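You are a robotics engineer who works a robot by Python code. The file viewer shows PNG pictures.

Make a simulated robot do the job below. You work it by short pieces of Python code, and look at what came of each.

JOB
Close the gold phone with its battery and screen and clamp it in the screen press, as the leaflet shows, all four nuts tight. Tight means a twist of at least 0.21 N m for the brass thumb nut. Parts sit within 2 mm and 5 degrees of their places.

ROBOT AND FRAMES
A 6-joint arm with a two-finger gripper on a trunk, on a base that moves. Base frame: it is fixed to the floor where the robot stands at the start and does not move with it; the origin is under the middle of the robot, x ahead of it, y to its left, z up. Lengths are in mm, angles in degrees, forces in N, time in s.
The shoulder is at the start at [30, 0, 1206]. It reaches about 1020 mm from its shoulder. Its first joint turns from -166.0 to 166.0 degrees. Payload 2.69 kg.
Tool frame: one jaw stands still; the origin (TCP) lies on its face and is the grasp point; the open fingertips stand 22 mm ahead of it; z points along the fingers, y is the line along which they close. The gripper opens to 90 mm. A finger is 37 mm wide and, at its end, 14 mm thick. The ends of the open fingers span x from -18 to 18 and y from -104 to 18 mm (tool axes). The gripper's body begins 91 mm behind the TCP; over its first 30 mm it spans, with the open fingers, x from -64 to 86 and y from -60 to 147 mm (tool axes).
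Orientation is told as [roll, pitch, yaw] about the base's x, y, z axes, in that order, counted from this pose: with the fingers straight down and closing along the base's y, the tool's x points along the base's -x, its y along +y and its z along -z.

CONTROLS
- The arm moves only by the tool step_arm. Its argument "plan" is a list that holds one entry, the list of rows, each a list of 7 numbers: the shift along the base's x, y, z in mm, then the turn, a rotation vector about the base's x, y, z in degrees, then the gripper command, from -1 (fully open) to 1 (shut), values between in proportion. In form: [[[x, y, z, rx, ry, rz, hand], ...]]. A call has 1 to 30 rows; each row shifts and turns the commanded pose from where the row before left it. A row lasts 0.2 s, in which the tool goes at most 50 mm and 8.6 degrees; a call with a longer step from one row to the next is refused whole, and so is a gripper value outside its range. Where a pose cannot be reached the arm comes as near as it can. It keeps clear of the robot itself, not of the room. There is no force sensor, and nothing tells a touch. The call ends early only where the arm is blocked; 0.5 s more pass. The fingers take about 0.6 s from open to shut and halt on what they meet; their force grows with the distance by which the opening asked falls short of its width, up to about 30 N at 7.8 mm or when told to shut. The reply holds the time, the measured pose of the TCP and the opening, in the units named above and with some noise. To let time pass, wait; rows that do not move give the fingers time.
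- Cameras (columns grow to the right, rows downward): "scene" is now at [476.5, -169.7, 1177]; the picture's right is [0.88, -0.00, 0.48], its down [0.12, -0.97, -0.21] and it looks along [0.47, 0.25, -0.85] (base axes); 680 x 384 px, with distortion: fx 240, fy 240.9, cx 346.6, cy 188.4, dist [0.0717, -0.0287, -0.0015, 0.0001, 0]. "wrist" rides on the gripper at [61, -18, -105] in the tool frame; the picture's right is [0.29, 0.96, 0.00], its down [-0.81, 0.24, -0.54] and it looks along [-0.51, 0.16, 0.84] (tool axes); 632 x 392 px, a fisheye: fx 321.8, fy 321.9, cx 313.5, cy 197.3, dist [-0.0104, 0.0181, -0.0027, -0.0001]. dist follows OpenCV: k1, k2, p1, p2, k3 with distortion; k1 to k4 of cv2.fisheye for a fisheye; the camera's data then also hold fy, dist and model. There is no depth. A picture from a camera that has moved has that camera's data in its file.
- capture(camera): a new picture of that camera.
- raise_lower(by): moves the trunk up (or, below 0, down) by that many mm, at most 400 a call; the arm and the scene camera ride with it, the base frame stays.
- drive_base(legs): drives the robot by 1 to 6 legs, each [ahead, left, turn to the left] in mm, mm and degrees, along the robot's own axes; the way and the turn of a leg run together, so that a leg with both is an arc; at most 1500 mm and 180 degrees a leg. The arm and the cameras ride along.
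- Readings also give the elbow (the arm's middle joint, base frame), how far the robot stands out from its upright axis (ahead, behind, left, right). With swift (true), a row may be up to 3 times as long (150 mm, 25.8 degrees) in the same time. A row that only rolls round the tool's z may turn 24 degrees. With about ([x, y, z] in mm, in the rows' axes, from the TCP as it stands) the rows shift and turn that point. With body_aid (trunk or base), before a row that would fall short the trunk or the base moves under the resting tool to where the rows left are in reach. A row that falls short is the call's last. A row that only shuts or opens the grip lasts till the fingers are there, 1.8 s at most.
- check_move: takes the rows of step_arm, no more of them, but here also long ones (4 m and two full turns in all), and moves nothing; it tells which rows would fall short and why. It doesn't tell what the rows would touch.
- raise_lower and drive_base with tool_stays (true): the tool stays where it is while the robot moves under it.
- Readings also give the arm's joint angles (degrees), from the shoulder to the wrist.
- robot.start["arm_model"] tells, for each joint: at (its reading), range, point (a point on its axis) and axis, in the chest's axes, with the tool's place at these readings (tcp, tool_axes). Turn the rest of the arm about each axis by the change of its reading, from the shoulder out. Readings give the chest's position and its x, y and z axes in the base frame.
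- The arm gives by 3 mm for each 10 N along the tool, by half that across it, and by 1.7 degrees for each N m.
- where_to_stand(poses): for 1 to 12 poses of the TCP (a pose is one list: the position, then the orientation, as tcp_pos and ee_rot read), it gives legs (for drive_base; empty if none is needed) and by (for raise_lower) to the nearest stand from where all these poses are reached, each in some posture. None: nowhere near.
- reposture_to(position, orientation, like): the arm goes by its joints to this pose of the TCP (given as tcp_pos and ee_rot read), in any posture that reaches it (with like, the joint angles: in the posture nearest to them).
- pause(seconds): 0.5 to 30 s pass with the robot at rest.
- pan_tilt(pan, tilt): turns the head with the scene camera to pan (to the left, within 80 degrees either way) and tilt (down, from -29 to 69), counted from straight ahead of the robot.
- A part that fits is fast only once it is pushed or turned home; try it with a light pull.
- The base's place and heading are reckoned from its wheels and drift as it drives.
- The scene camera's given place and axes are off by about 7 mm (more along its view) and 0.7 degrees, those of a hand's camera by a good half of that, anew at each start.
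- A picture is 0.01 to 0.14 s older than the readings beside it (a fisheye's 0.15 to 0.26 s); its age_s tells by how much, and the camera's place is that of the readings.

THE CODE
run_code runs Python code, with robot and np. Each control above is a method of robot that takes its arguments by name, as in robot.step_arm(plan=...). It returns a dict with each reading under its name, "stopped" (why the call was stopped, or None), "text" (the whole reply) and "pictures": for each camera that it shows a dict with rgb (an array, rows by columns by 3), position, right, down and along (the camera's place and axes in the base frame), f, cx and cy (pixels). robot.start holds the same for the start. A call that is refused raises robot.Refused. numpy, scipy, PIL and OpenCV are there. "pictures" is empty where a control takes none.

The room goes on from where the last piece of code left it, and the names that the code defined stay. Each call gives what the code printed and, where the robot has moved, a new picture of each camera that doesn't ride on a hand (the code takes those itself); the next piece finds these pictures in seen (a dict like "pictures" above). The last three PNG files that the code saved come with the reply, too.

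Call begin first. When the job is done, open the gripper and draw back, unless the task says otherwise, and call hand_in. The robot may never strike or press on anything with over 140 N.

Request:
begin()

```text
The code runs in /workdir/runs/start0.
time_s: 0.0
tcp_pos: [433.6, -308.0, 1090.6]
ee_rot: [0.0, 0.1, 0.0]
width: 90.0
joint angles: [37.4, 24.4, 0.0, 108.7, 0.0, 46.7, -37.4]
elbow: [191.7, -123.9, 1559.2]
trunk travel left (down, up): [-275.0, 265.0]
robot x, y, heading: [-3.2, -1.3, 0.2]
stands out: [511.0, 270.0, 270.0, 415.0]
chest position: [3.5, -2.1, 1206.0]
chest axes: [[1.0, 0.0, -0.0024], [0.0, 1.0, 0.0015], [0.0024, -0.0015, 1.0]]
head pan, tilt: [-28.9, -14.2]
at 0 s; pictures: scene
```

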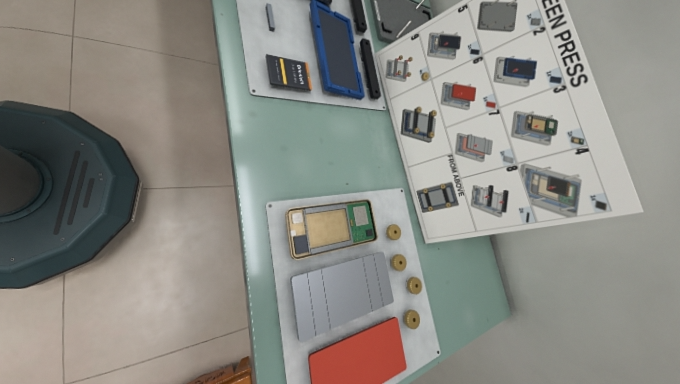

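```python
import json
for k,v in robot.start.items():
    if k!='pictures': print(k, v)
p=robot.start['pictures']['scene']
print({k:v for k,v in p.items() if k!='rgb'})
r=robot.capture(camera='wrist')
print(r['text'])
p=r['pictures']['wrist']
print({k:v for k,v in p.items() if k!='rgb'})
from PIL import Image
Image.fromarray(p['rgb']).resize((1264,784),Image.LANCZOS).save('w.png')
Image.fromarray(robot.start['pictures']['scene']['rgb']).resize((2040,1152),Image.LANCZOS).save('s.png')
```

```text
stopped None
text time_s: 0.0
tcp_pos: [433.6, -308.0, 1090.6]
ee_rot: [0.0, 0.1, 0.0]
width: 90.0
joint angles: [37.4, 24.4, 0.0, 108.7, 0.0, 46.7, -37.4]
elbow: [191.7, -123.9, 1559.2]
trunk travel left (down, up): [-275.0, 265.0]
robot x, y, heading: [-3.2, -1.3, 0.2]
stands out: [511.0, 270.0, 270.0, 415.0]
chest position: [3.5, -2.1, 1206.0]
chest axes: [[1.0, 0.0, -0.0024], [0.0, 1.0, 0.0015], [0.0024, -0.0015, 1.0]]
head pan, tilt: [-28.9, -14.2]
time_s 0.0
tcp_pos [433.6, -308.0, 1090.6]
ee_rot [0.0, 0.1, 0.0]
width 90.0
joint angles [37.4, 24.4, 0.0, 108.7, 0.0, 46.7, -37.4]
elbow [191.7, -123.9, 1559.2]
trunk travel left (down, up) [-275.0, 265.0]
robot x, y, heading [-3.2, -1.3, 0.2]
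stands out [511.0, 270.0, 270.0, 415.0]
chest position [3.5, -2.1, 1206.0]
chest axes [[1.0, 0.0, -0.0024], [0.0, 1.0, 0.0015], [0.0024, -0.0015, 1.0]]
head pan, tilt [-28.9, -14.2]
arm_model {'at': [37.4, 24.43, 0.0, 108.74, 0.02, 46.74, -37.41], 'range': [[-164.0, 164.0], [-84.0, 118.0], [0.0, 0.0], [2.0, 147.0], [-164.0, 164.0], [-115.0, 115.0], [-172.0, 172.0]], 'point': [[27.5, 1.6, -172.4], [27.1, 1.8, 0.7], [66.9, -28.5, 111.7], [188.2, -121.4, 354.2], [279.2, -190.9, 301.4], [427.1, -304.0, 127.8], [427.4, -304.1, 57.8]], 'axis': [[0.0024, -0.0015, -1.0], [0.6073, 0.7944, 0.0002], [0.0, 0.0, 0.0], [0.6073, 0.7944, 0.0002], [0.581, -0.444, -0.6821], [0.6076, 0.7943, 0.0005], [0.0038, -0.0022, -1.0]], 'slides': [False, False, False, False, False, False, False], 'tcp': [428.0, -304.5, -110.2], 'tool_axes': [[-1.0, 0.0, -0.0038], [0.0, 1.0, -0.0022], [0.0038, -0.0022, -1.0]]}
{'position': array([ 476.5, -169.7, 1177. ]), 'right': array([ 8.756e-01, -4.000e-04,  4.831e-01]), 'down': array([ 0.1181, -0.9695, -0.215 ]), 'along': array([ 0.4684,  0.2453, -0.8488]), 'f': 240.0, 'cx': 346.6, 'cy': 188.4, 'fy': 240.9, 'dist': array([ 0.0717, -0.0287, -0.0015,  0.0001,  0.    ]), 'model': 'radial', 'age_s': 0.124}
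taken
{'position': array([ 372.1, -326.2, 1198.6]), 'right': array([-0.2871,  0.9579,  0.0012]), 'down': array([0.8092, 0.2418, 0.5354]), 'along': array([ 0.5125,  0.1547, -0.8446]), 'f': 321.8, 'cx': 313.5, 'cy': 197.3, 'fy': 321.9, 'dist': array([-0.0104,  0.0181, -0.0027, -0.0001]), 'model': 'fisheye', 'age_s': 0.186}
at 0 s; pictures: w.png
```

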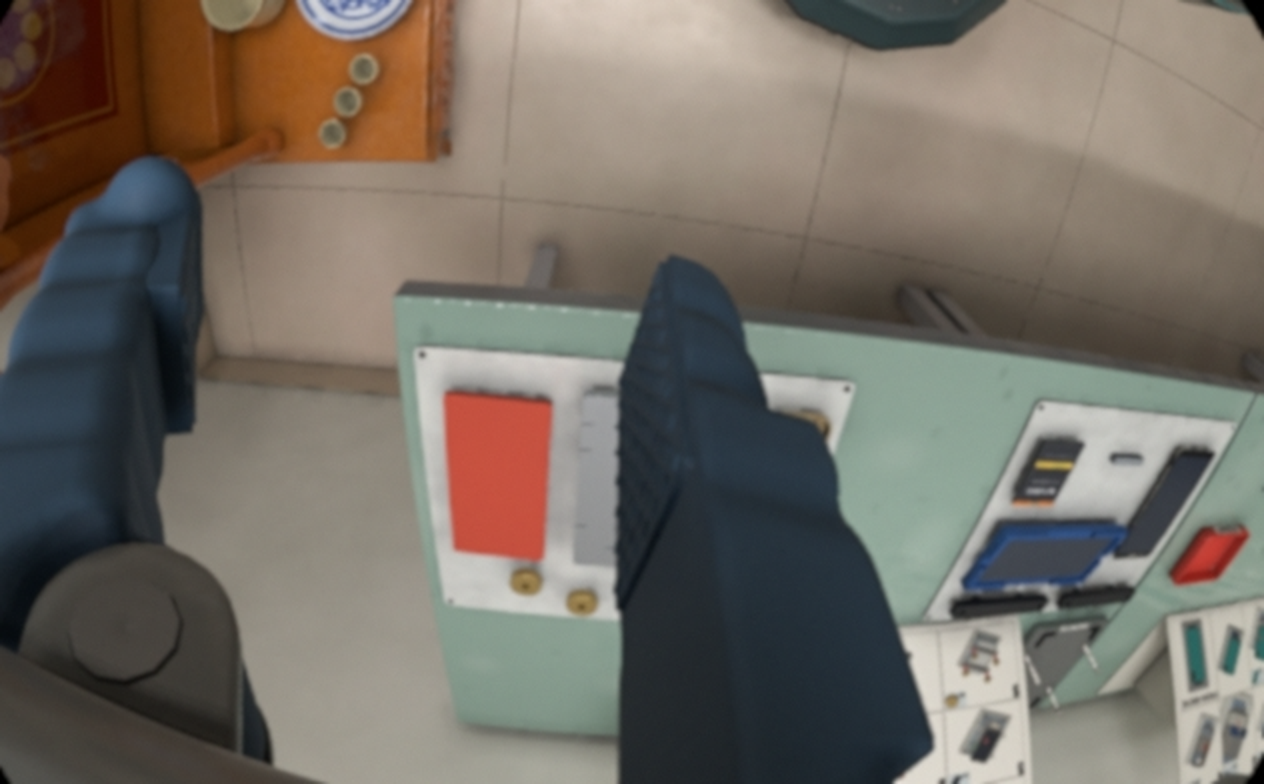

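View /workdir/runs/start0/s.png

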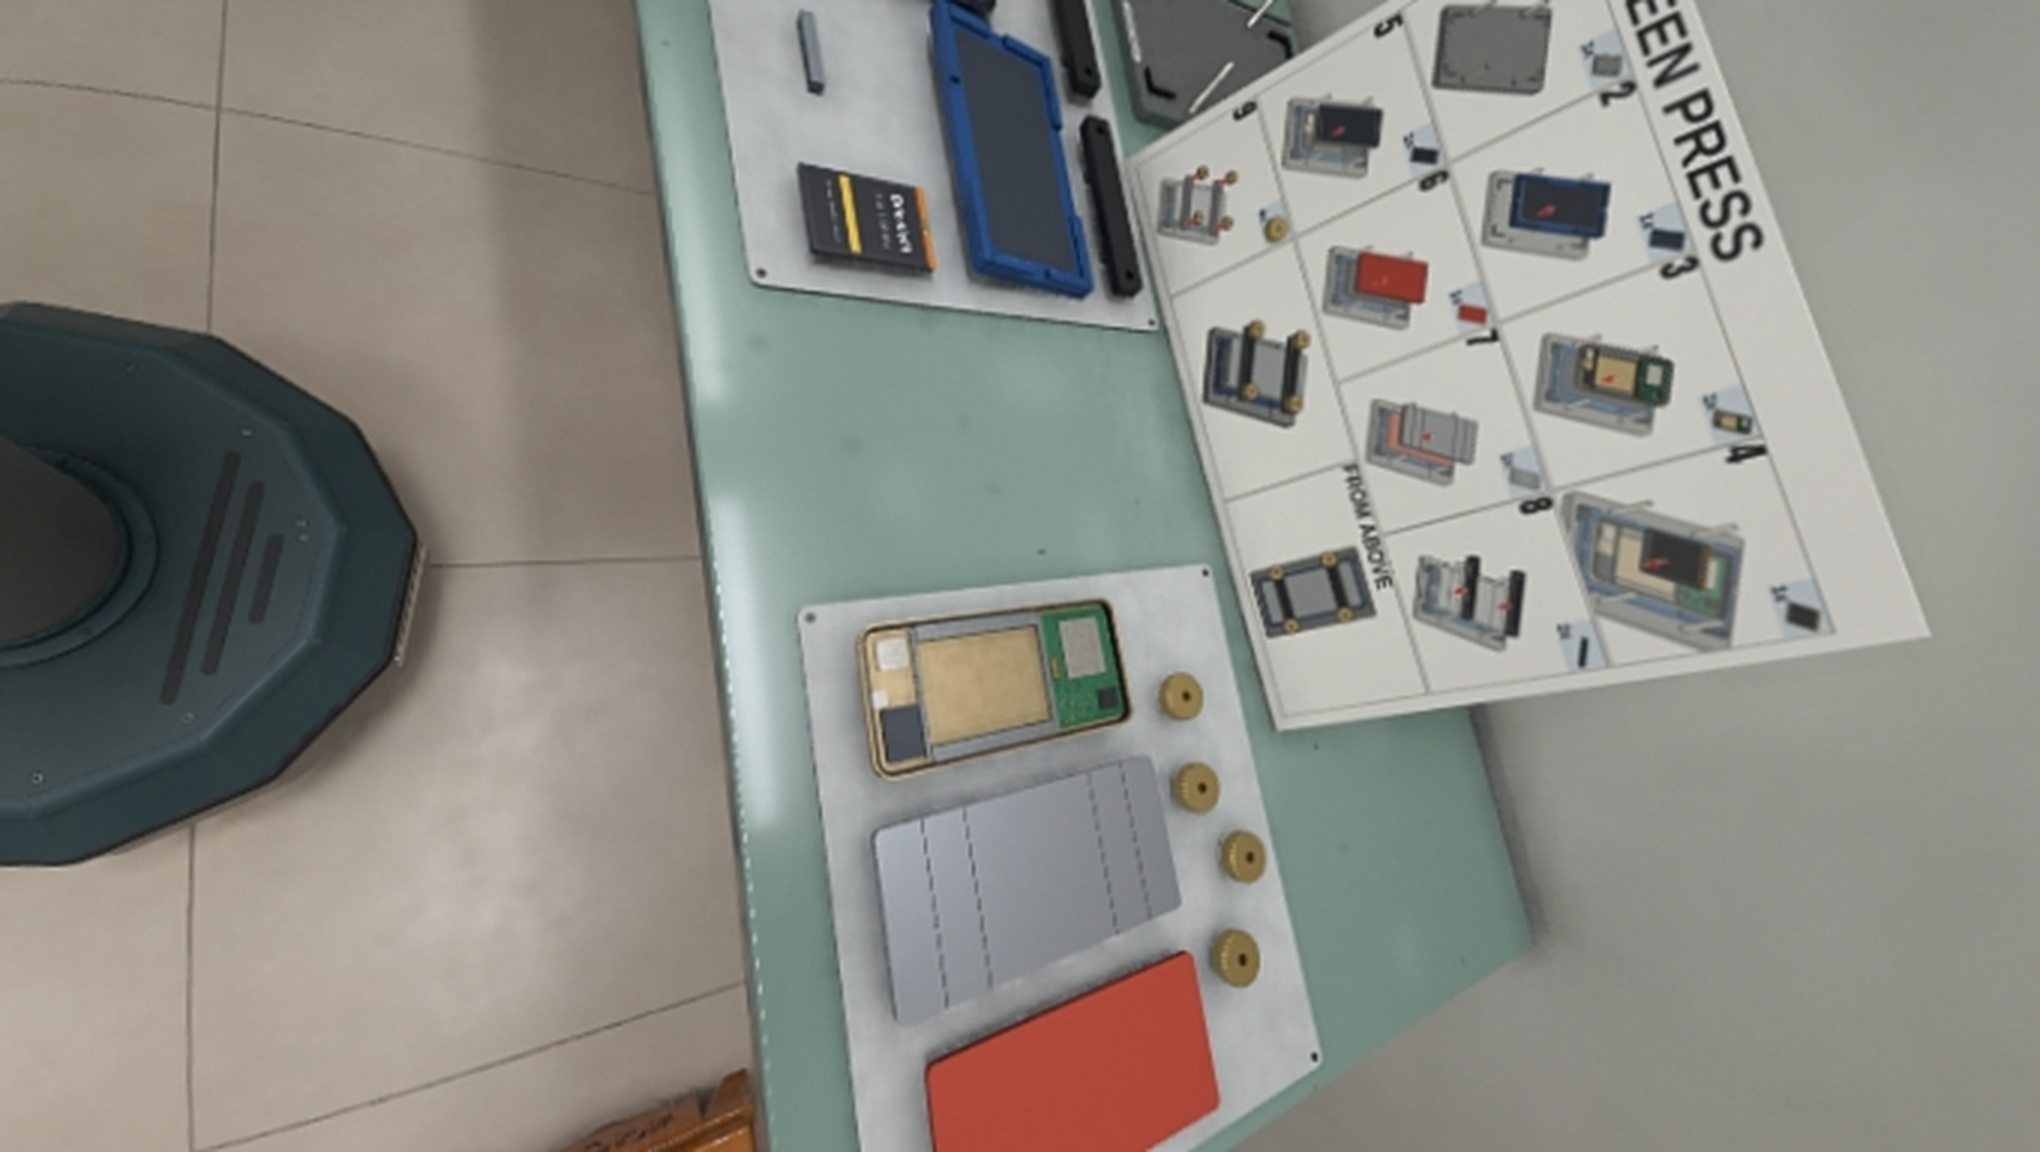

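```python
src = r'''
import numpy as np, cv2, pickle, os
from PIL import Image, ImageDraw
from scipy.spatial.transform import Rotation as Rot
R0=np.diag([-1.,1.,-1.])
def rpy2R(rpy):
    return Rot.from_euler('xyz',rpy,degrees=True).as_matrix()@R0
def R2rpy(R):
    return Rot.from_matrix(R@R0.T).as_euler('xyz',degrees=True)
def Kof(p):
    return np.array([[p['f'],0,p['cx']],[0,p.get('fy',p['f']),p['cy']],[0,0,1.]])
def Rof(p):
    M=np.stack([p['right'],p['down'],p['along']],1).astype(float)
    u,s,vt=np.linalg.svd(M); return u@vt
def projc(p,Xc):
    Xc=np.asarray(Xc,float).reshape(-1,3)
    d=np.asarray(p['dist'],float)
    if p['model']=='fisheye':
        r=np.hypot(Xc[:,0],Xc[:,1]); th=np.arctan2(r,Xc[:,2])
        td=th*(1+d[0]*th**2+d[1]*th**4+d[2]*th**6+d[3]*th**8)
        s=td/np.maximum(r,1e-9); x=Xc[:,0]*s; y=Xc[:,1]*s
    else:
        z=np.maximum(Xc[:,2],1e-3)
        a=Xc[:,0]/z; b=Xc[:,1]/z; r2=np.minimum(a*a+b*b,3.2)
        k=1+d[0]*r2+d[1]*r2**2+d[4]*r2**3
        x=a*k+2*d[2]*a*b+d[3]*(r2+2*a*a); y=b*k+d[2]*(r2+2*b*b)+2*d[3]*a*b
    return np.stack([p['f']*x+p['cx'],p['fy']*y+p['cy']],1)
def proj(p,X):
    X=np.asarray(X,float).reshape(-1,3)
    return projc(p,(X-p['position'])@Rof(p))
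def raysc(p,uv):
    uv=np.asarray(uv,float).reshape(-1,2)
    d=np.asarray(p['dist'],float)
    x=(uv[:,0]-p['cx'])/p['f']; y=(uv[:,1]-p['cy'])/p['fy']
    if p['model']=='fisheye':
        td=np.hypot(x,y); th=td.copy()
        for i in range(20): th=td/(1+d[0]*th**2+d[1]*th**4+d[2]*th**6+d[3]*th**8)
        s=np.sin(th)/np.maximum(td,1e-9)
        return np.stack([x*s,y*s,np.cos(th)],1)
    a=x.copy(); b=y.copy()
    for i in range(60):
        r2=a*a+b*b; k=1+d[0]*r2+d[1]*r2**2+d[4]*r2**3
        a,b=(x-2*d[2]*a*b-d[3]*(r2+2*a*a))/k,(y-d[2]*(r2+2*b*b)-2*d[3]*a*b)/k
    v=np.stack([a,b,np.ones_like(a)],1); return v/np.linalg.norm(v,axis=1)[:,None]
def rays(p,uv): return raysc(p,uv)@Rof(p).T
def onz(p,uv,z):
    d=rays(p,uv); t=(z-p['position'][2])/d[:,2]
    return p['position']+d*t[:,None]
def tri(obs):
    A=np.zeros((3,3)); b=np.zeros(3)
    for p,uv in obs:
        d=rays(p,uv)[0]; M=np.eye(3)-np.outer(d,d); A+=M; b+=M@p['position']
    X=np.linalg.solve(A,b)
    return X,[np.round(proj(p,X)[0]-np.asarray(uv),1).tolist() for p,uv in obs]
def save(img,name,s=2):
    if isinstance(img,dict): img=img['rgb']
    im=Image.fromarray(np.ascontiguousarray(img))
    if s!=1: im=im.resize((int(im.width*s),int(im.height*s)),Image.BICUBIC)
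    im.save(name)
def crop(p,u0,v0,u1,v1,s=5,name=None,pts=None,step=10,gamma=1.0):
    img=p['rgb'] if isinstance(p,dict) else p
    if gamma!=1: img=(255*(img/255.)**gamma).astype(np.uint8)
    im=Image.fromarray(np.ascontiguousarray(img)).crop((u0,v0,u1,v1)).resize(((u1-u0)*s,(v1-v0)*s),Image.BICUBIC)
    d=ImageDraw.Draw(im)
    for u in range((u0//step+1)*step,u1,step):
        x=(u-u0+.5)*s; d.line([x,0,x,6],fill=(255,255,0)); 
        if u%(2*step)==0: d.text((x-8,7),str(u),fill=(255,255,0))
    for v in range((v0//step+1)*step,v1,step):
        y=(v-v0+.5)*s; d.line([0,y,6,y],fill=(255,255,0)); 
        if v%(2*step)==0: d.text((8,y-5),str(v),fill=(255,255,0))
    if pts is not None:
        for u,v in pts:
            x=(u-u0+.5)*s; y=(v-v0+.5)*s; d.line([x-4,y,x+4,y],fill=(255,0,255)); d.line([x,y-4,x,y+4],fill=(255,0,255))
    if name: im.save(name)
    return im
def plane_img(p,O,U,V,W,H):
    j,i=np.meshgrid(np.arange(W),np.arange(H))
    X=np.asarray(O,float)+j[...,None]*np.asarray(U,float)+i[...,None]*np.asarray(V,float)
    uv=proj(p,X.reshape(-1,3)).reshape(H,W,2).astype(np.float32)
    return cv2.remap(p['rgb'],uv[...,0],uv[...,1],cv2.INTER_CUBIC)
def ortho(p,x0,x1,y0,y1,z,s=4,name=None,step=10,lines=None,gamma=1.0,grid=False):
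    # top view: up = +x, left = +y
    W=int((y1-y0)*s); H=int((x1-x0)*s)
    img=plane_img(p,[x1,y1,z],[0,-1/s,0],[-1/s,0,0],W,H)
    if gamma!=1: img=(255*(img/255.)**gamma).astype(np.uint8)
    im=Image.fromarray(img); d=ImageDraw.Draw(im)
    for y in range(int(np.ceil(y0/step))*step,int(y1)+1,step):
        u=(y1-y)*s; d.line([u,0,u,6],fill=(255,255,0))
        if y%(2*step)==0: d.text((u-10,7),str(y),fill=(255,255,0))
    for x in range(int(np.ceil(x0/step))*step,int(x1)+1,step):
        v=(x1-x)*s; d.line([0,v,6,v],fill=(255,255,0))
        if x%(2*step)==0: d.text((8,v-5),str(x),fill=(255,255,0))
    if grid:
        for y in range(int(np.ceil(y0/step))*step,int(y1)+1,step):
            for x in range(int(np.ceil(x0/step))*step,int(x1)+1,step):
                u=(y1-y)*s; v=(x1-x)*s; d.rectangle([u-1,v-1,u,v],fill=(255,0,255))
    if lines:
        for L in lines:
            d.line([((y1-q[1])*s,(x1-q[0])*s) for q in L],fill=(255,0,255))
    if name: im.save(name)
    return im
def hcat(ims,name=None):
    W=sum(i.width for i in ims); H=max(i.height for i in ims)
    o=Image.new('RGB',(W,H)); x=0
    for i in ims: o.paste(i,(x,0)); x+=i.width
    if name: o.save(name)
    return o
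def vcat(ims,name=None):
    W=max(i.width for i in ims); H=sum(i.height for i in ims)
    o=Image.new('RGB',(W,H)); y=0
    for i in ims: o.paste(i,(0,y)); y+=i.height
    if name: o.save(name)
    return o
'''
open('lib.py','w').write(src)
exec(src)
np.set_printoptions(precision=2,suppress=True,linewidth=160)
S0=robot.start['pictures']['scene']; W0=r['pictures']['wrist']
print(r.keys())
# tray screws
for a,b in [((269.5,205.5),(423.5,194)),((401.5,190.5),None),((438,352),(225,300.5)),((253.5,90.7),(520.5,202.5))]:
    if b: print(tri([(S0,a),(W0,b)]))
r=robot.pan_tilt(pan=0,tilt=-14)
print(r['text'])
S1=r['pictures'].get('scene')
if S1: print({k:v for k,v in S1.items() if k!='rgb'})
```

```text
dict_keys(['stopped', 'text', 'taken', 'pictures'])
(array([ 545.74, -110.04,  827.86]), [[1.1, 0.8], [1.1, -0.7]])
(array([ 872.07, -349.63,  813.9 ]), [[2.7, 1.5], [1.3, -2.0]])
(array([508.73,  58.82, 833.5 ]), [[0.1, 0.1], [0.1, -0.0]])
time_s: 1.3
tcp_pos: [433.8, -308.1, 1090.2]
ee_rot: [0.1, 0.1, 0.0]
width: 90.0
joint angles: [37.4, 24.5, 0.0, 108.7, 0.0, 46.8, -37.4]
elbow: [191.7, -123.9, 1559.2]
trunk travel left (down, up): [-275.0, 265.0]
robot x, y, heading: [-3.2, -1.3, 0.2]
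stands out: [496.0, 270.0, 270.0, 415.0]
chest position: [3.5, -2.1, 1206.0]
chest axes: [[1.0, 0.0, -0.0024], [0.0, 1.0, 0.0015], [0.0024, -0.0015, 1.0]]
head pan, tilt: [0.0, -14.0]
at 1 s; pictures: scene
```

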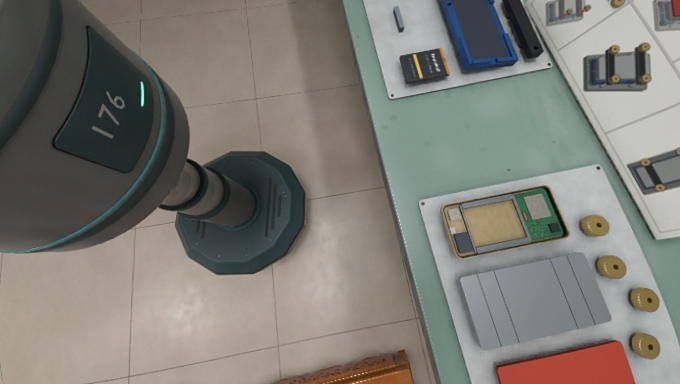

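```python
def info(p): print({k:v for k,v in p.items() if k in('position','right','down','along','age_s')})
S1=seen['scene']; info(S1)
r=robot.pan_tilt(pan=-28.9,tilt=-29)
S2=robot.capture(camera='scene')['pictures']['scene']; info(S2); save(S2,'a.png')
r=robot.pan_tilt(pan=-50,tilt=-29)
S3=robot.capture(camera='scene')['pictures']['scene']; info(S3); save(S3,'b.png')
print(r['text'])
```

```text
{'position': array([ 433.5, -170.1, 1165.5]), 'right': array([ 1.,  0., -0.]), 'down': array([-0.  , -0.97, -0.24]), 'along': array([-0.  ,  0.24, -0.97]), 'age_s': 0.131}
{'position': array([ 469.5, -149.2, 1189.7]), 'right': array([ 0.88, -0.  ,  0.48]), 'down': array([ 0.23, -0.88, -0.42]), 'along': array([ 0.42,  0.48, -0.77]), 'age_s': 0.105}
{'position': array([ 490.4, -149.2, 1206.9]), 'right': array([ 0.65, -0.  ,  0.76]), 'down': array([ 0.37, -0.88, -0.31]), 'along': array([ 0.67,  0.48, -0.57]), 'age_s': 0.122}
time_s: 3.9
tcp_pos: [433.8, -308.1, 1090.2]
ee_rot: [0.1, 0.1, 0.0]
width: 90.0
joint angles: [37.4, 24.5, 0.0, 108.7, 0.0, 46.8, -37.4]
elbow: [191.7, -123.9, 1559.2]
trunk travel left (down, up): [-275.0, 265.0]
robot x, y, heading: [-3.2, -1.3, 0.2]
stands out: [517.0, 270.0, 270.0, 415.0]
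chest position: [3.5, -2.1, 1206.0]
chest axes: [[1.0, 0.0, -0.0024], [0.0, 1.0, 0.0015], [0.0024, -0.0015, 1.0]]
head pan, tilt: [-49.9, -28.6]
at 4 s; pictures: scene, a.png, b.png
```

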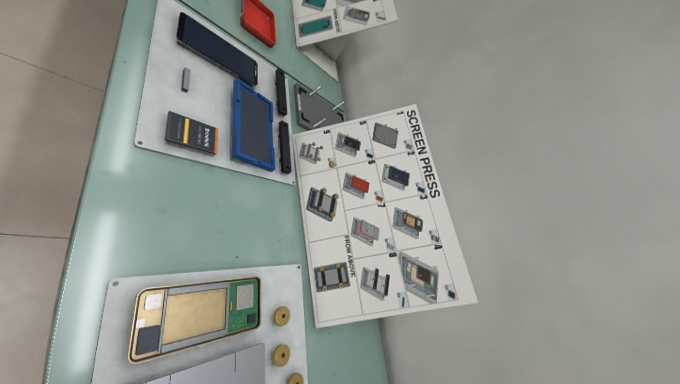

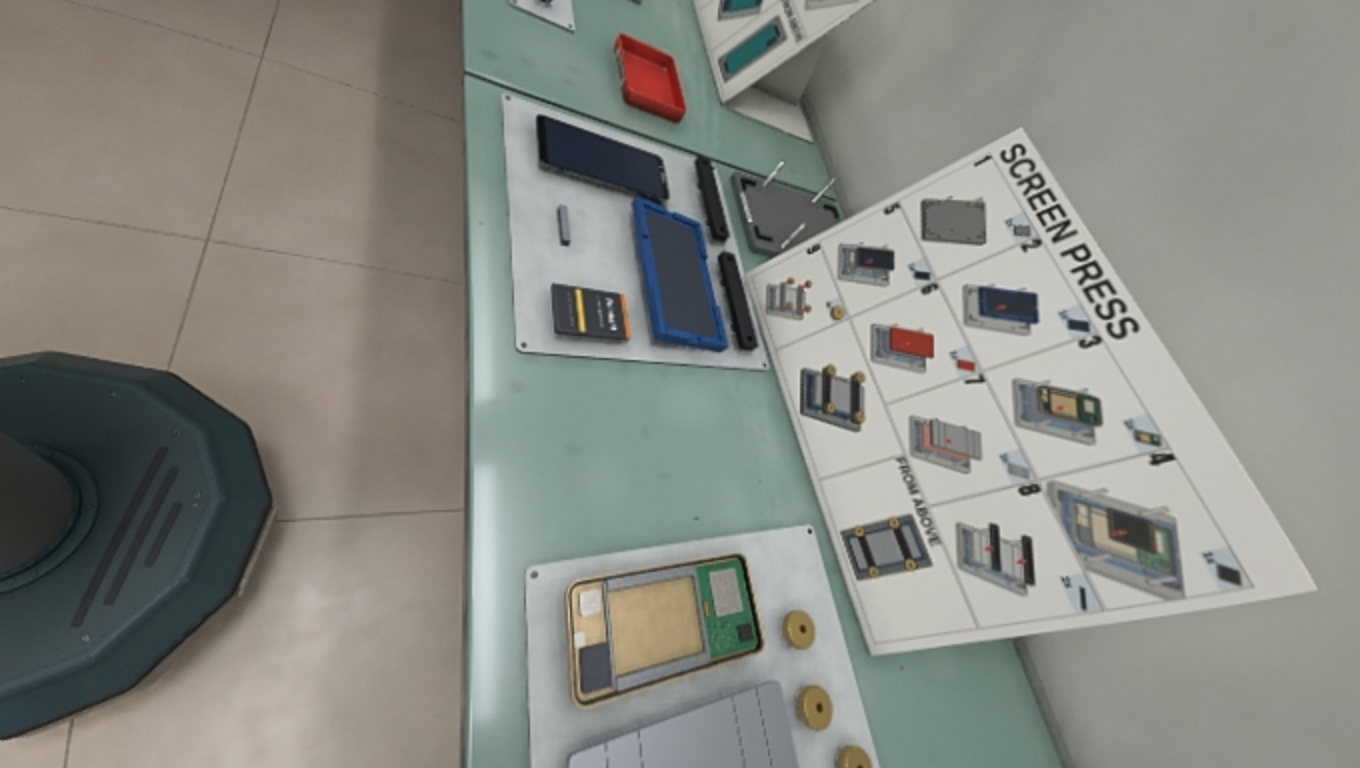

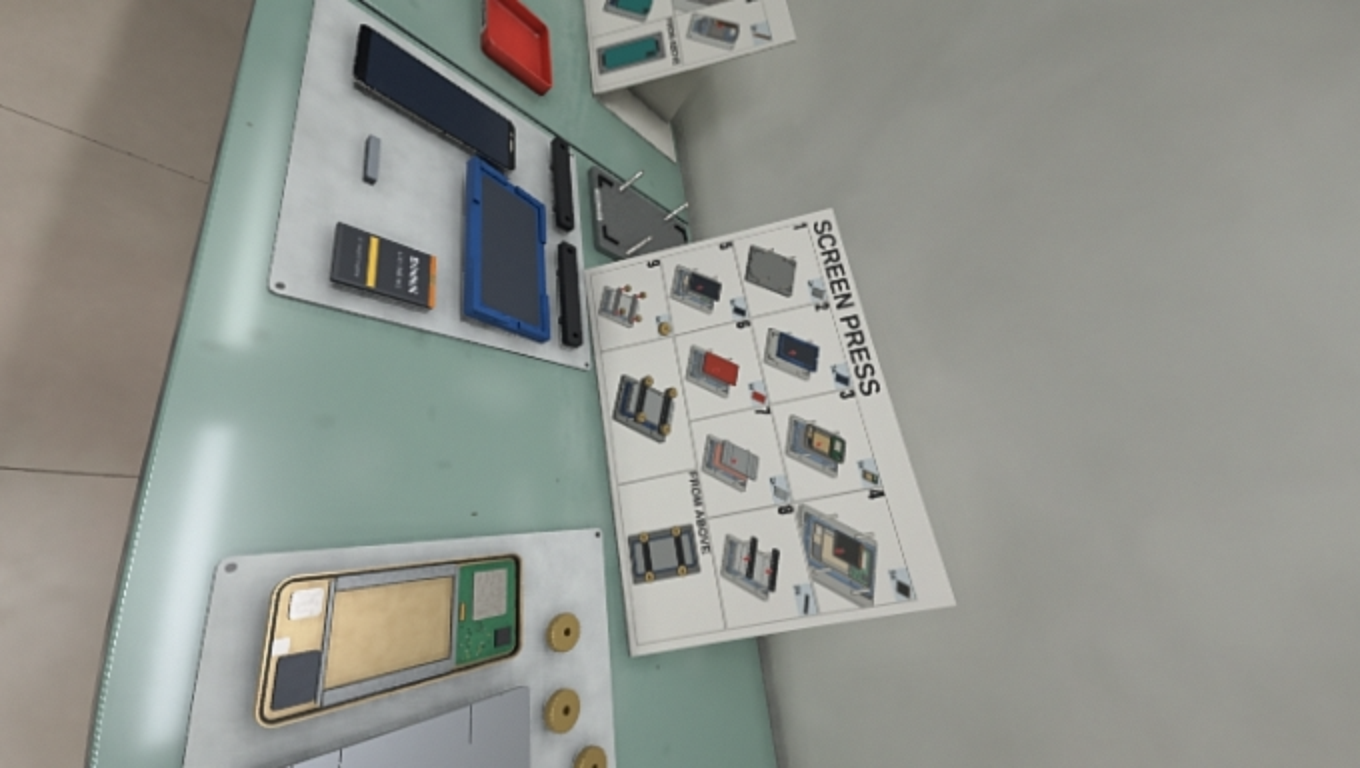

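```python
r=robot.pan_tilt(pan=-28.9,tilt=-14)
r=robot.step_arm(plan=[[[0,40,5,0,0,0,-1]]*4])
print(r['text'], r['pictures'].keys())
S4=robot.capture(camera='scene')['pictures']['scene']; info(S4)
W1=robot.capture(camera='wrist')['pictures']['wrist']; info(W1); save(W1,'a.png')
ortho(S0,450,1000,-450,350,830,s=1.5,name='b.png',step=25)
```

```text
time_s: 7.1
tcp_pos: [433.3, -146.0, 1115.9]
ee_rot: [0.1, 0.1, 0.0]
width: 90.0
joint angles: [19.9, 13.6, 0.0, 121.3, 0.1, 45.1, -19.9]
elbow: [155.7, -44.9, 1590.2]
joints allow a turn about the tool's z of: [190.0, -150.0]
trunk travel left (down, up): [-275.0, 265.0]
robot x, y, heading: [-3.2, -1.3, 0.2]
stands out: [512.0, 270.0, 270.0, 270.0]
chest position: [1.4, -1.6, 1206.5]
chest axes: [[1.0, 0.0001, -0.0022], [-0.0001, 1.0, 0.0006], [0.0022, -0.0006, 1.0]]
head pan, tilt: [-29.0, -14.0] dict_keys([])
{'position': array([ 477.3,   -7.6, 1200.7]), 'right': array([ 0.88, -0.  ,  0.48]), 'down': array([ 0.12, -0.97, -0.21]), 'along': array([ 0.47,  0.24, -0.85]), 'age_s': 0.12}
{'position': array([ 374. , -164.2, 1221.8]), 'right': array([-0.29,  0.96,  0.  ]), 'down': array([0.81, 0.24, 0.53]), 'along': array([ 0.51,  0.16, -0.85]), 'age_s': 0.183}
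at 7 s; pictures: scene, a.png, b.png
```

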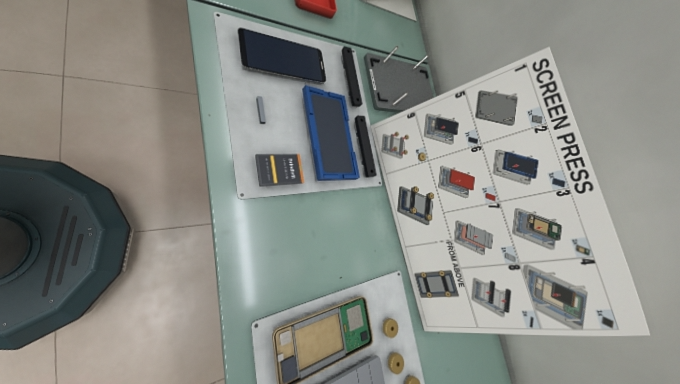

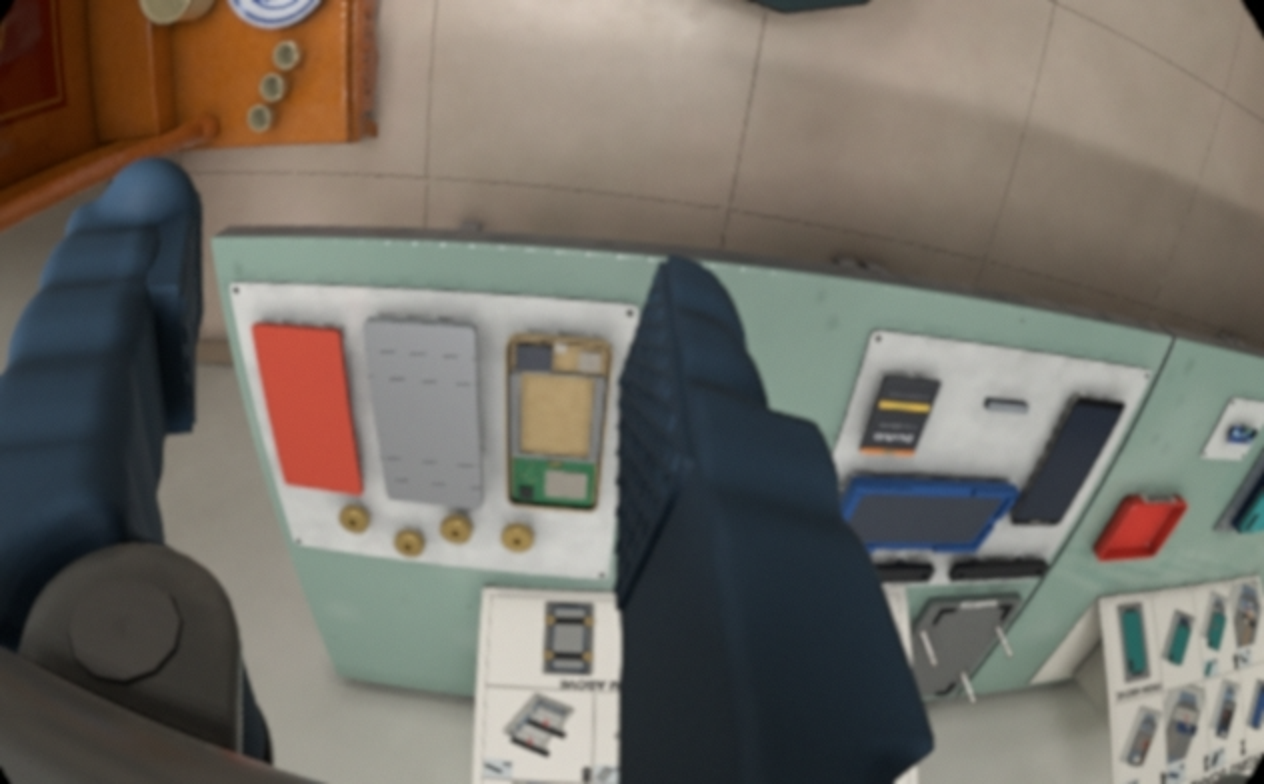

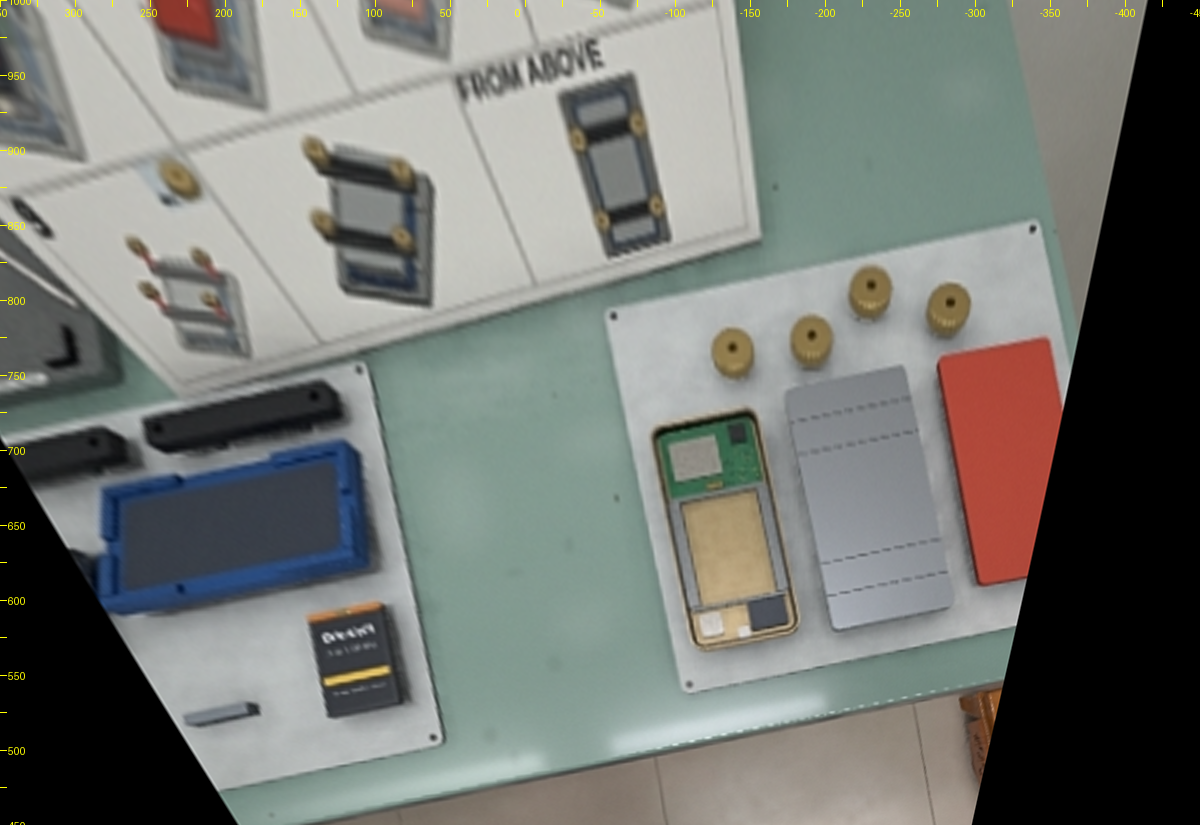

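```python
BL=tri([(S0,(376,53)),(S4,(371,125)),(S2,(373,136))]); print(BL)
BR=tri([(S0,(425.5,243)),(S4,(424,331)),(S2,(435,327))]); print(BR)
TR=tri([(S0,(643,212)),(S4,(651,335)),(S2,(659,294))]); print(TR)
TL=tri([(S3,(416.5,104)),(S4,(550,47)),(S2,(510.5,63.5))]); print(TL)
BL,BR,TR,TL=BL[0],BR[0],TR[0],TL[0]
print(np.linalg.norm(BL-BR),np.linalg.norm(TL-TR),np.linalg.norm(TR-BR),np.linalg.norm(TL-BL))
U=(BR-BL); U/=np.linalg.norm(U); V=(BR-TR); V-=U*(V@U); V/=np.linalg.norm(V); print(U,V,np.cross(V,U))
save(plane_img(S4,TL,U/3,V/3,1200,1000),'a.png',1)
```

```text
(array([748.43, 248.22, 817.41]), [[0.0, -0.7], [0.1, -0.1], [-0.1, 0.7]])
(array([ 854.95, -155.68,  818.84]), [[0.3, -0.4], [-0.0, -0.1], [-0.2, 0.6]])
(array([1003.55, -115.69, 1075.26]), [[1.8, -1.1], [-0.7, -0.3], [-0.7, 1.4]])
(array([ 892.12,  285.47, 1074.79]), [[-0.4, -1.0], [0.0, -0.1], [0.8, 1.1]])
417.7084383551544 416.3460487486486 299.04980900650565 297.1255135326046
[ 0.26 -0.97  0.  ] [-0.5  -0.13 -0.86] [-0.83 -0.22  0.51]
at 7 s; pictures: a.png
```

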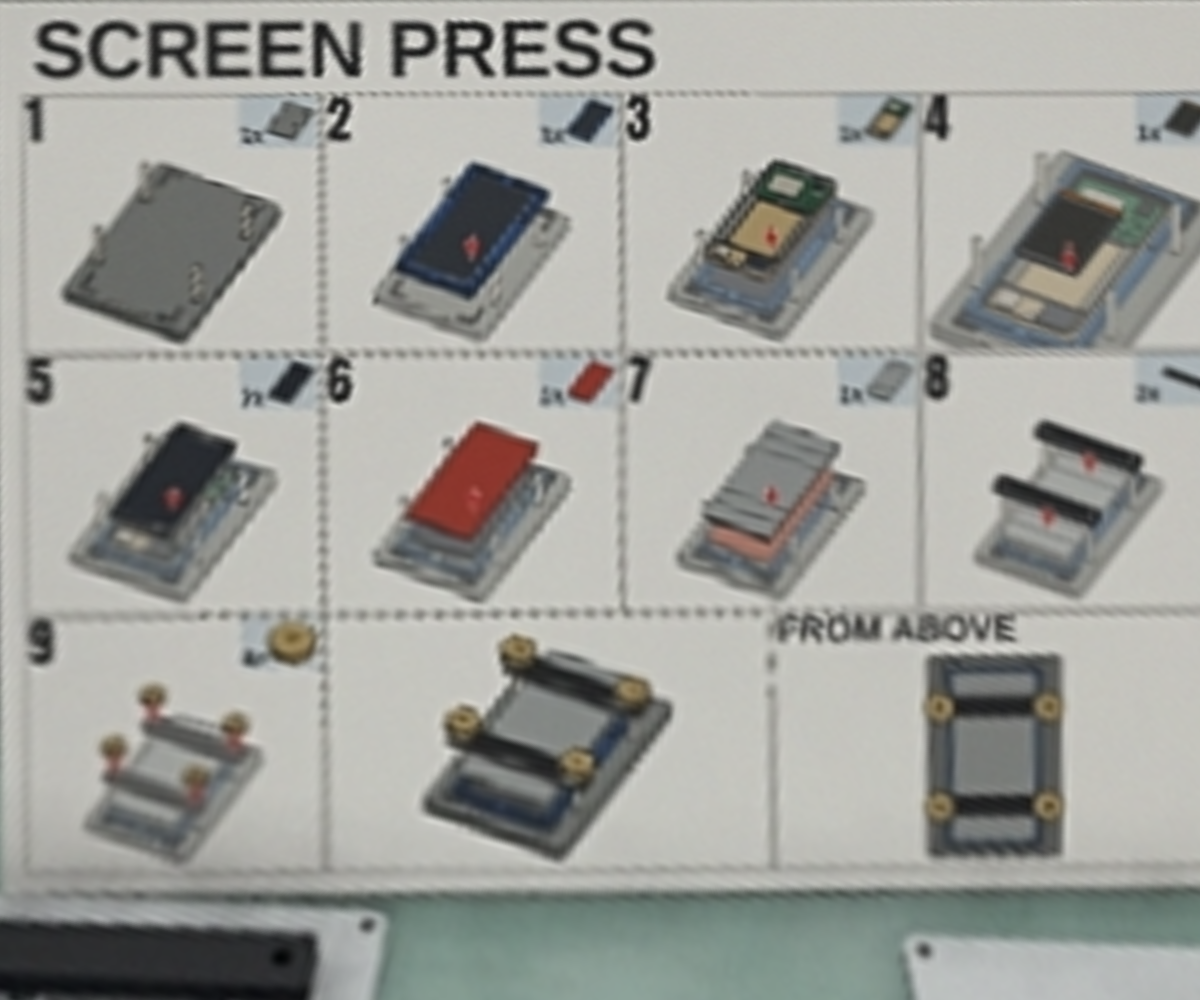

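```python
src2 = r'''
ST={'hand':-1.0}
LOG=[]
def upd(r):
    if 'tcp_pos' in r:
        ST['pos']=np.array(r['tcp_pos'],float); ST['R']=rpy2R(r['ee_rot']); ST['rpy']=np.array(r['ee_rot']); ST['w']=r['width']; ST['r']=r; ST['q']=r.get('joint angles')
    if r.get('stopped'): print('STOPPED:',r['stopped'])
    return r
def rd():
    return upd(robot.step_arm(plan=[[[0,0,0,0,0,0,ST['hand']]]]))
def show(t=''):
    print(t,'pos',ST['pos'],'rpy',ST['rpy'],'w',ST['w'],'q',ST['q'],'t',ST['r'].get('time_s'))
def rel(d=(0,0,0),rv=(0,0,0),v=30,w=7,hand=None,n=None,**kw):
    if hand is not None: ST['hand']=float(hand)
    d=np.asarray(d,float); rv=np.asarray(rv,float)
    if n is None: n=int(max(1,np.ceil(np.linalg.norm(d)/v),np.ceil(np.linalg.norm(rv)/w)))
    row=[float(a) for a in list(d/n)+list(rv/n)]+[ST['hand']]
    k=n
    while k>0:
        m=min(k,30); r=upd(robot.step_arm(plan=[[row]*m],**kw)); k-=m
        if r.get('stopped'): break
    return r
def delta(pos,R):
    return np.asarray(pos,float)-ST['pos'], Rot.from_matrix(R@ST['R'].T).as_rotvec(degrees=True)
def go(pos,rpy=None,R=None,v=30,w=7,fix=1,tol=0.4,hand=None):
    if R is None: R=ST['R'] if rpy is None else rpy2R(rpy)
    d,rv=delta(pos,R); r=rel(d,rv,v,w,hand=hand)
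    if r.get('stopped'): return r
    for i in range(fix):
        d,rv=delta(pos,R)
        if np.linalg.norm(d)<tol and np.linalg.norm(rv)<0.2: break
        if np.linalg.norm(d)>15: print('far off',d); break
        r=rel(d,rv,v,w)
    return r
PICS={}
def cap(cam,name=None):
    p=robot.capture(camera=cam)['pictures'][cam]
    p['tcp']=ST['pos'].copy(); p['Rt']=ST['R'].copy(); p['cam']=cam; p['head']=ST['r'].get('head pan, tilt'); p['q']=ST['q']; p['w']=ST['w']
    if name: PICS[name]=p
    return p
def head(pan,tilt): return upd(robot.pan_tilt(pan=pan,tilt=tilt))
'''
open('lib2.py','w').write(src2); exec(src2)
for i in range(3):
    rd(); show()
print(rel([0,0,30])['text'])
rel([0,0,-30]); show()
rel([0,160,0]); show()
rel([0,160,0]); show()
rel([100,0,0]); show()
S5=cap('scene'); W2=cap('wrist'); save(S5,'a.png'); save(W2,'b.png')
```

```text
pos [ 433.3 -146.1 1115.8] rpy [0.1 0.1 0. ] w 90.0 q [19.9, 13.6, 0.0, 121.3, 0.1, 45.1, -19.9] t 7.3
 pos [ 433.3 -146.1 1115.7] rpy [0.1 0.1 0. ] w 90.0 q [19.9, 13.6, 0.0, 121.3, 0.1, 45.1, -19.9] t 7.6
 pos [ 433.3 -146.1 1115.7] rpy [0.1 0.1 0. ] w 90.0 q [19.9, 13.6, 0.0, 121.3, 0.1, 45.1, -19.9] t 7.9
time_s: 8.6
tcp_pos: [431.9, -144.6, 1145.3]
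ee_rot: [0.1, 0.0, 0.0]
width: 90.0
joint angles: [19.9, 10.8, 0.0, 119.7, 0.1, 49.5, -20.0]
elbow: [138.7, -36.6, 1596.8]
joints allow a turn about the tool's z of: [190.0, -150.0]
trunk travel left (down, up): [-275.0, 265.0]
robot x, y, heading: [-3.2, -1.3, 0.2]
stands out: [510.0, 270.0, 270.0, 270.0]
chest position: [1.5, -1.4, 1205.8]
chest axes: [[1.0, 0.0, -0.0017], [0.0, 1.0, 0.0005], [0.0017, -0.0005, 1.0]]
head pan, tilt: [-29.0, -14.0]
 pos [ 432.8 -145.  1112.8] rpy [0.1 0.2 0. ] w 90.0 q [19.8, 13.5, 0.0, 121.7, 0.1, 44.9, -19.9] t 9.2
 pos [ 430.4   15.5 1111.9] rpy [0.1 0.1 0. ] w 90.0 q [-2.1, 10.6, 0.0, 126.2, 0.1, 43.1, 2.1] t 11.4
 pos [ 432.1  173.1 1114.8] rpy [0.  0.1 0. ] w 90.0 q [-23.3, 14.7, 0.0, 120.0, 0.1, 45.3, 23.2] t 13.7
 pos [ 532.2  173.5 1111.9] rpy [0.  0.4 0. ] w 90.0 q [-19.0, 25.5, 0.0, 103.2, 0.1, 51.5, 19.0] t 15.0
at 15 s; pictures: scene, a.png, b.png
```

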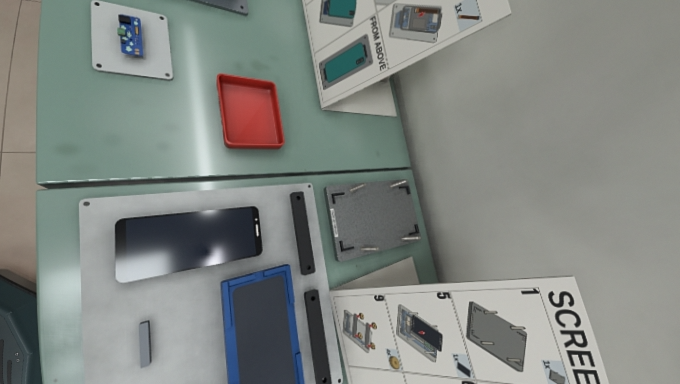

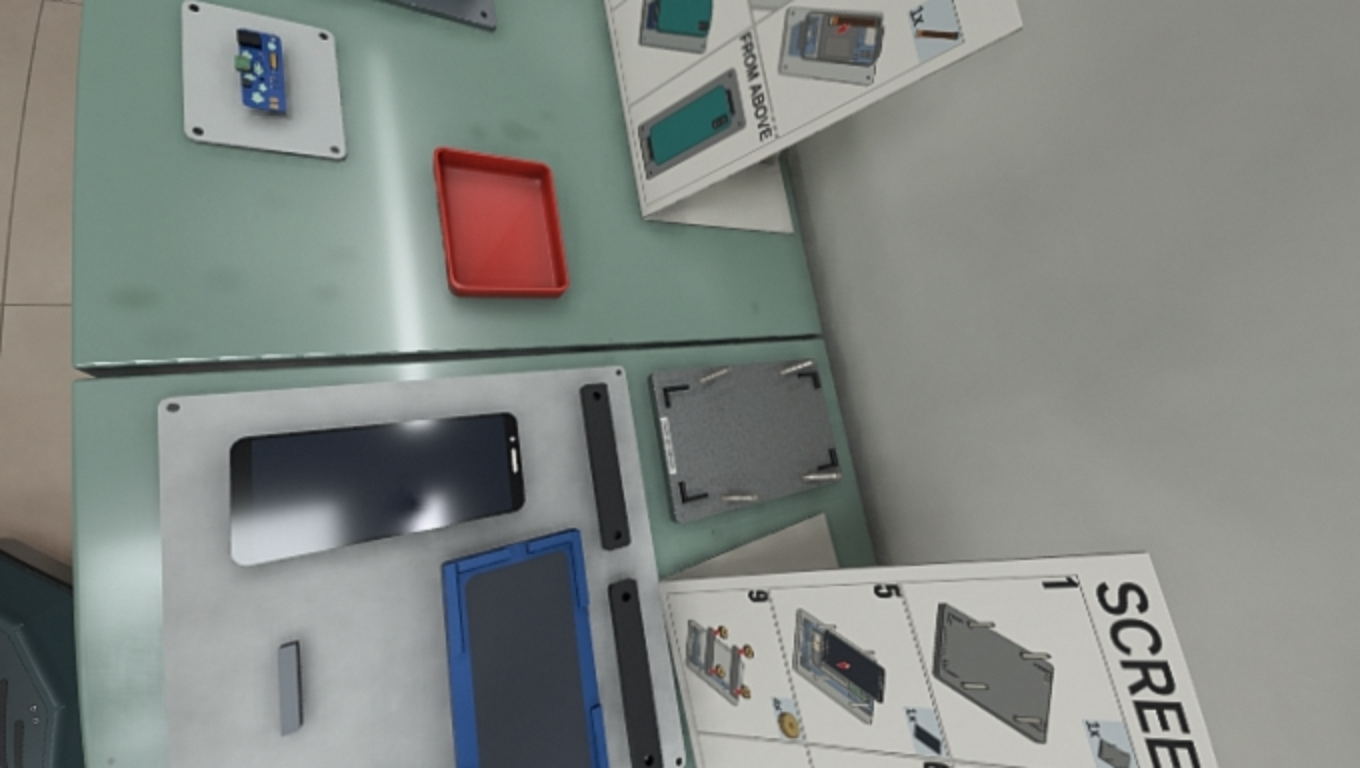

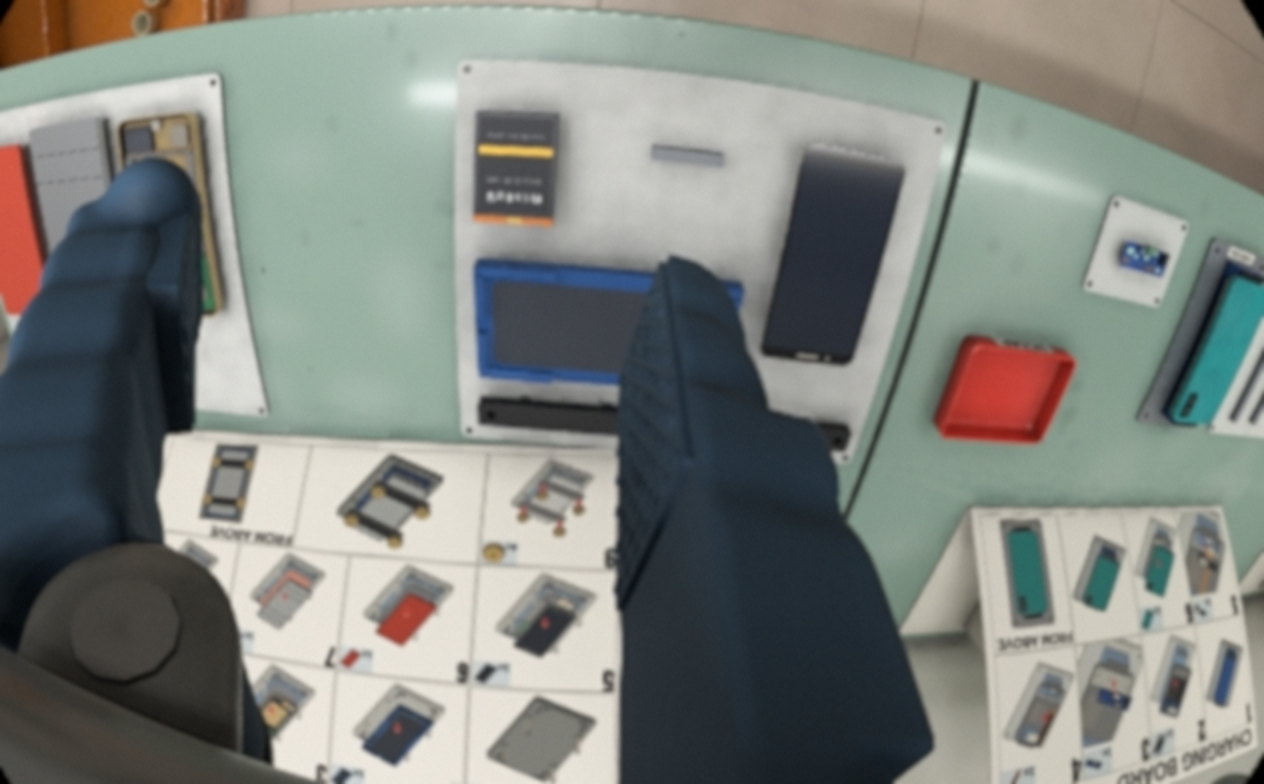

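```python
info(S5)
ortho(S5,400,1000,150,550,825,s=1.8,name='a.png',step=25)
for a,b in [((86.5,203.5),(469,64.5)),((309.5,186),(422.5,228.5)),((339.5,380.5),(234,215))]:
    print(tri([(S5,a),(W2,b)]))
crop(S5,310,165,440,275,s=9,name='b.png')
print(robot.where_to_stand(poses=[[800,-280,840,0,0,15],[690,-320,840,0,0,15],[880,400,850,0,0,15],[580,350,840,0,0,15]])['text'])
```

```text
{'position': array([ 575.1,  311.3, 1197. ]), 'right': array([0.88, 0.  , 0.48]), 'down': array([ 0.12, -0.97, -0.21]), 'along': array([ 0.47,  0.24, -0.85]), 'age_s': 0.124}
(array([456.28, 360.54, 825.78]), [[0.6, 0.4], [0.4, -0.2]])
(array([708.34, 409.26, 831.35]), [[1.6, 1.2], [1.6, -1.2]])
(array([775.42, 119.94, 817.01]), [[2.6, 1.8], [1.8, -2.2]])
legs: [[375.0, 75.0, 0.0]]
by: 100.0
at 15 s; pictures: scene, a.png, b.png
```

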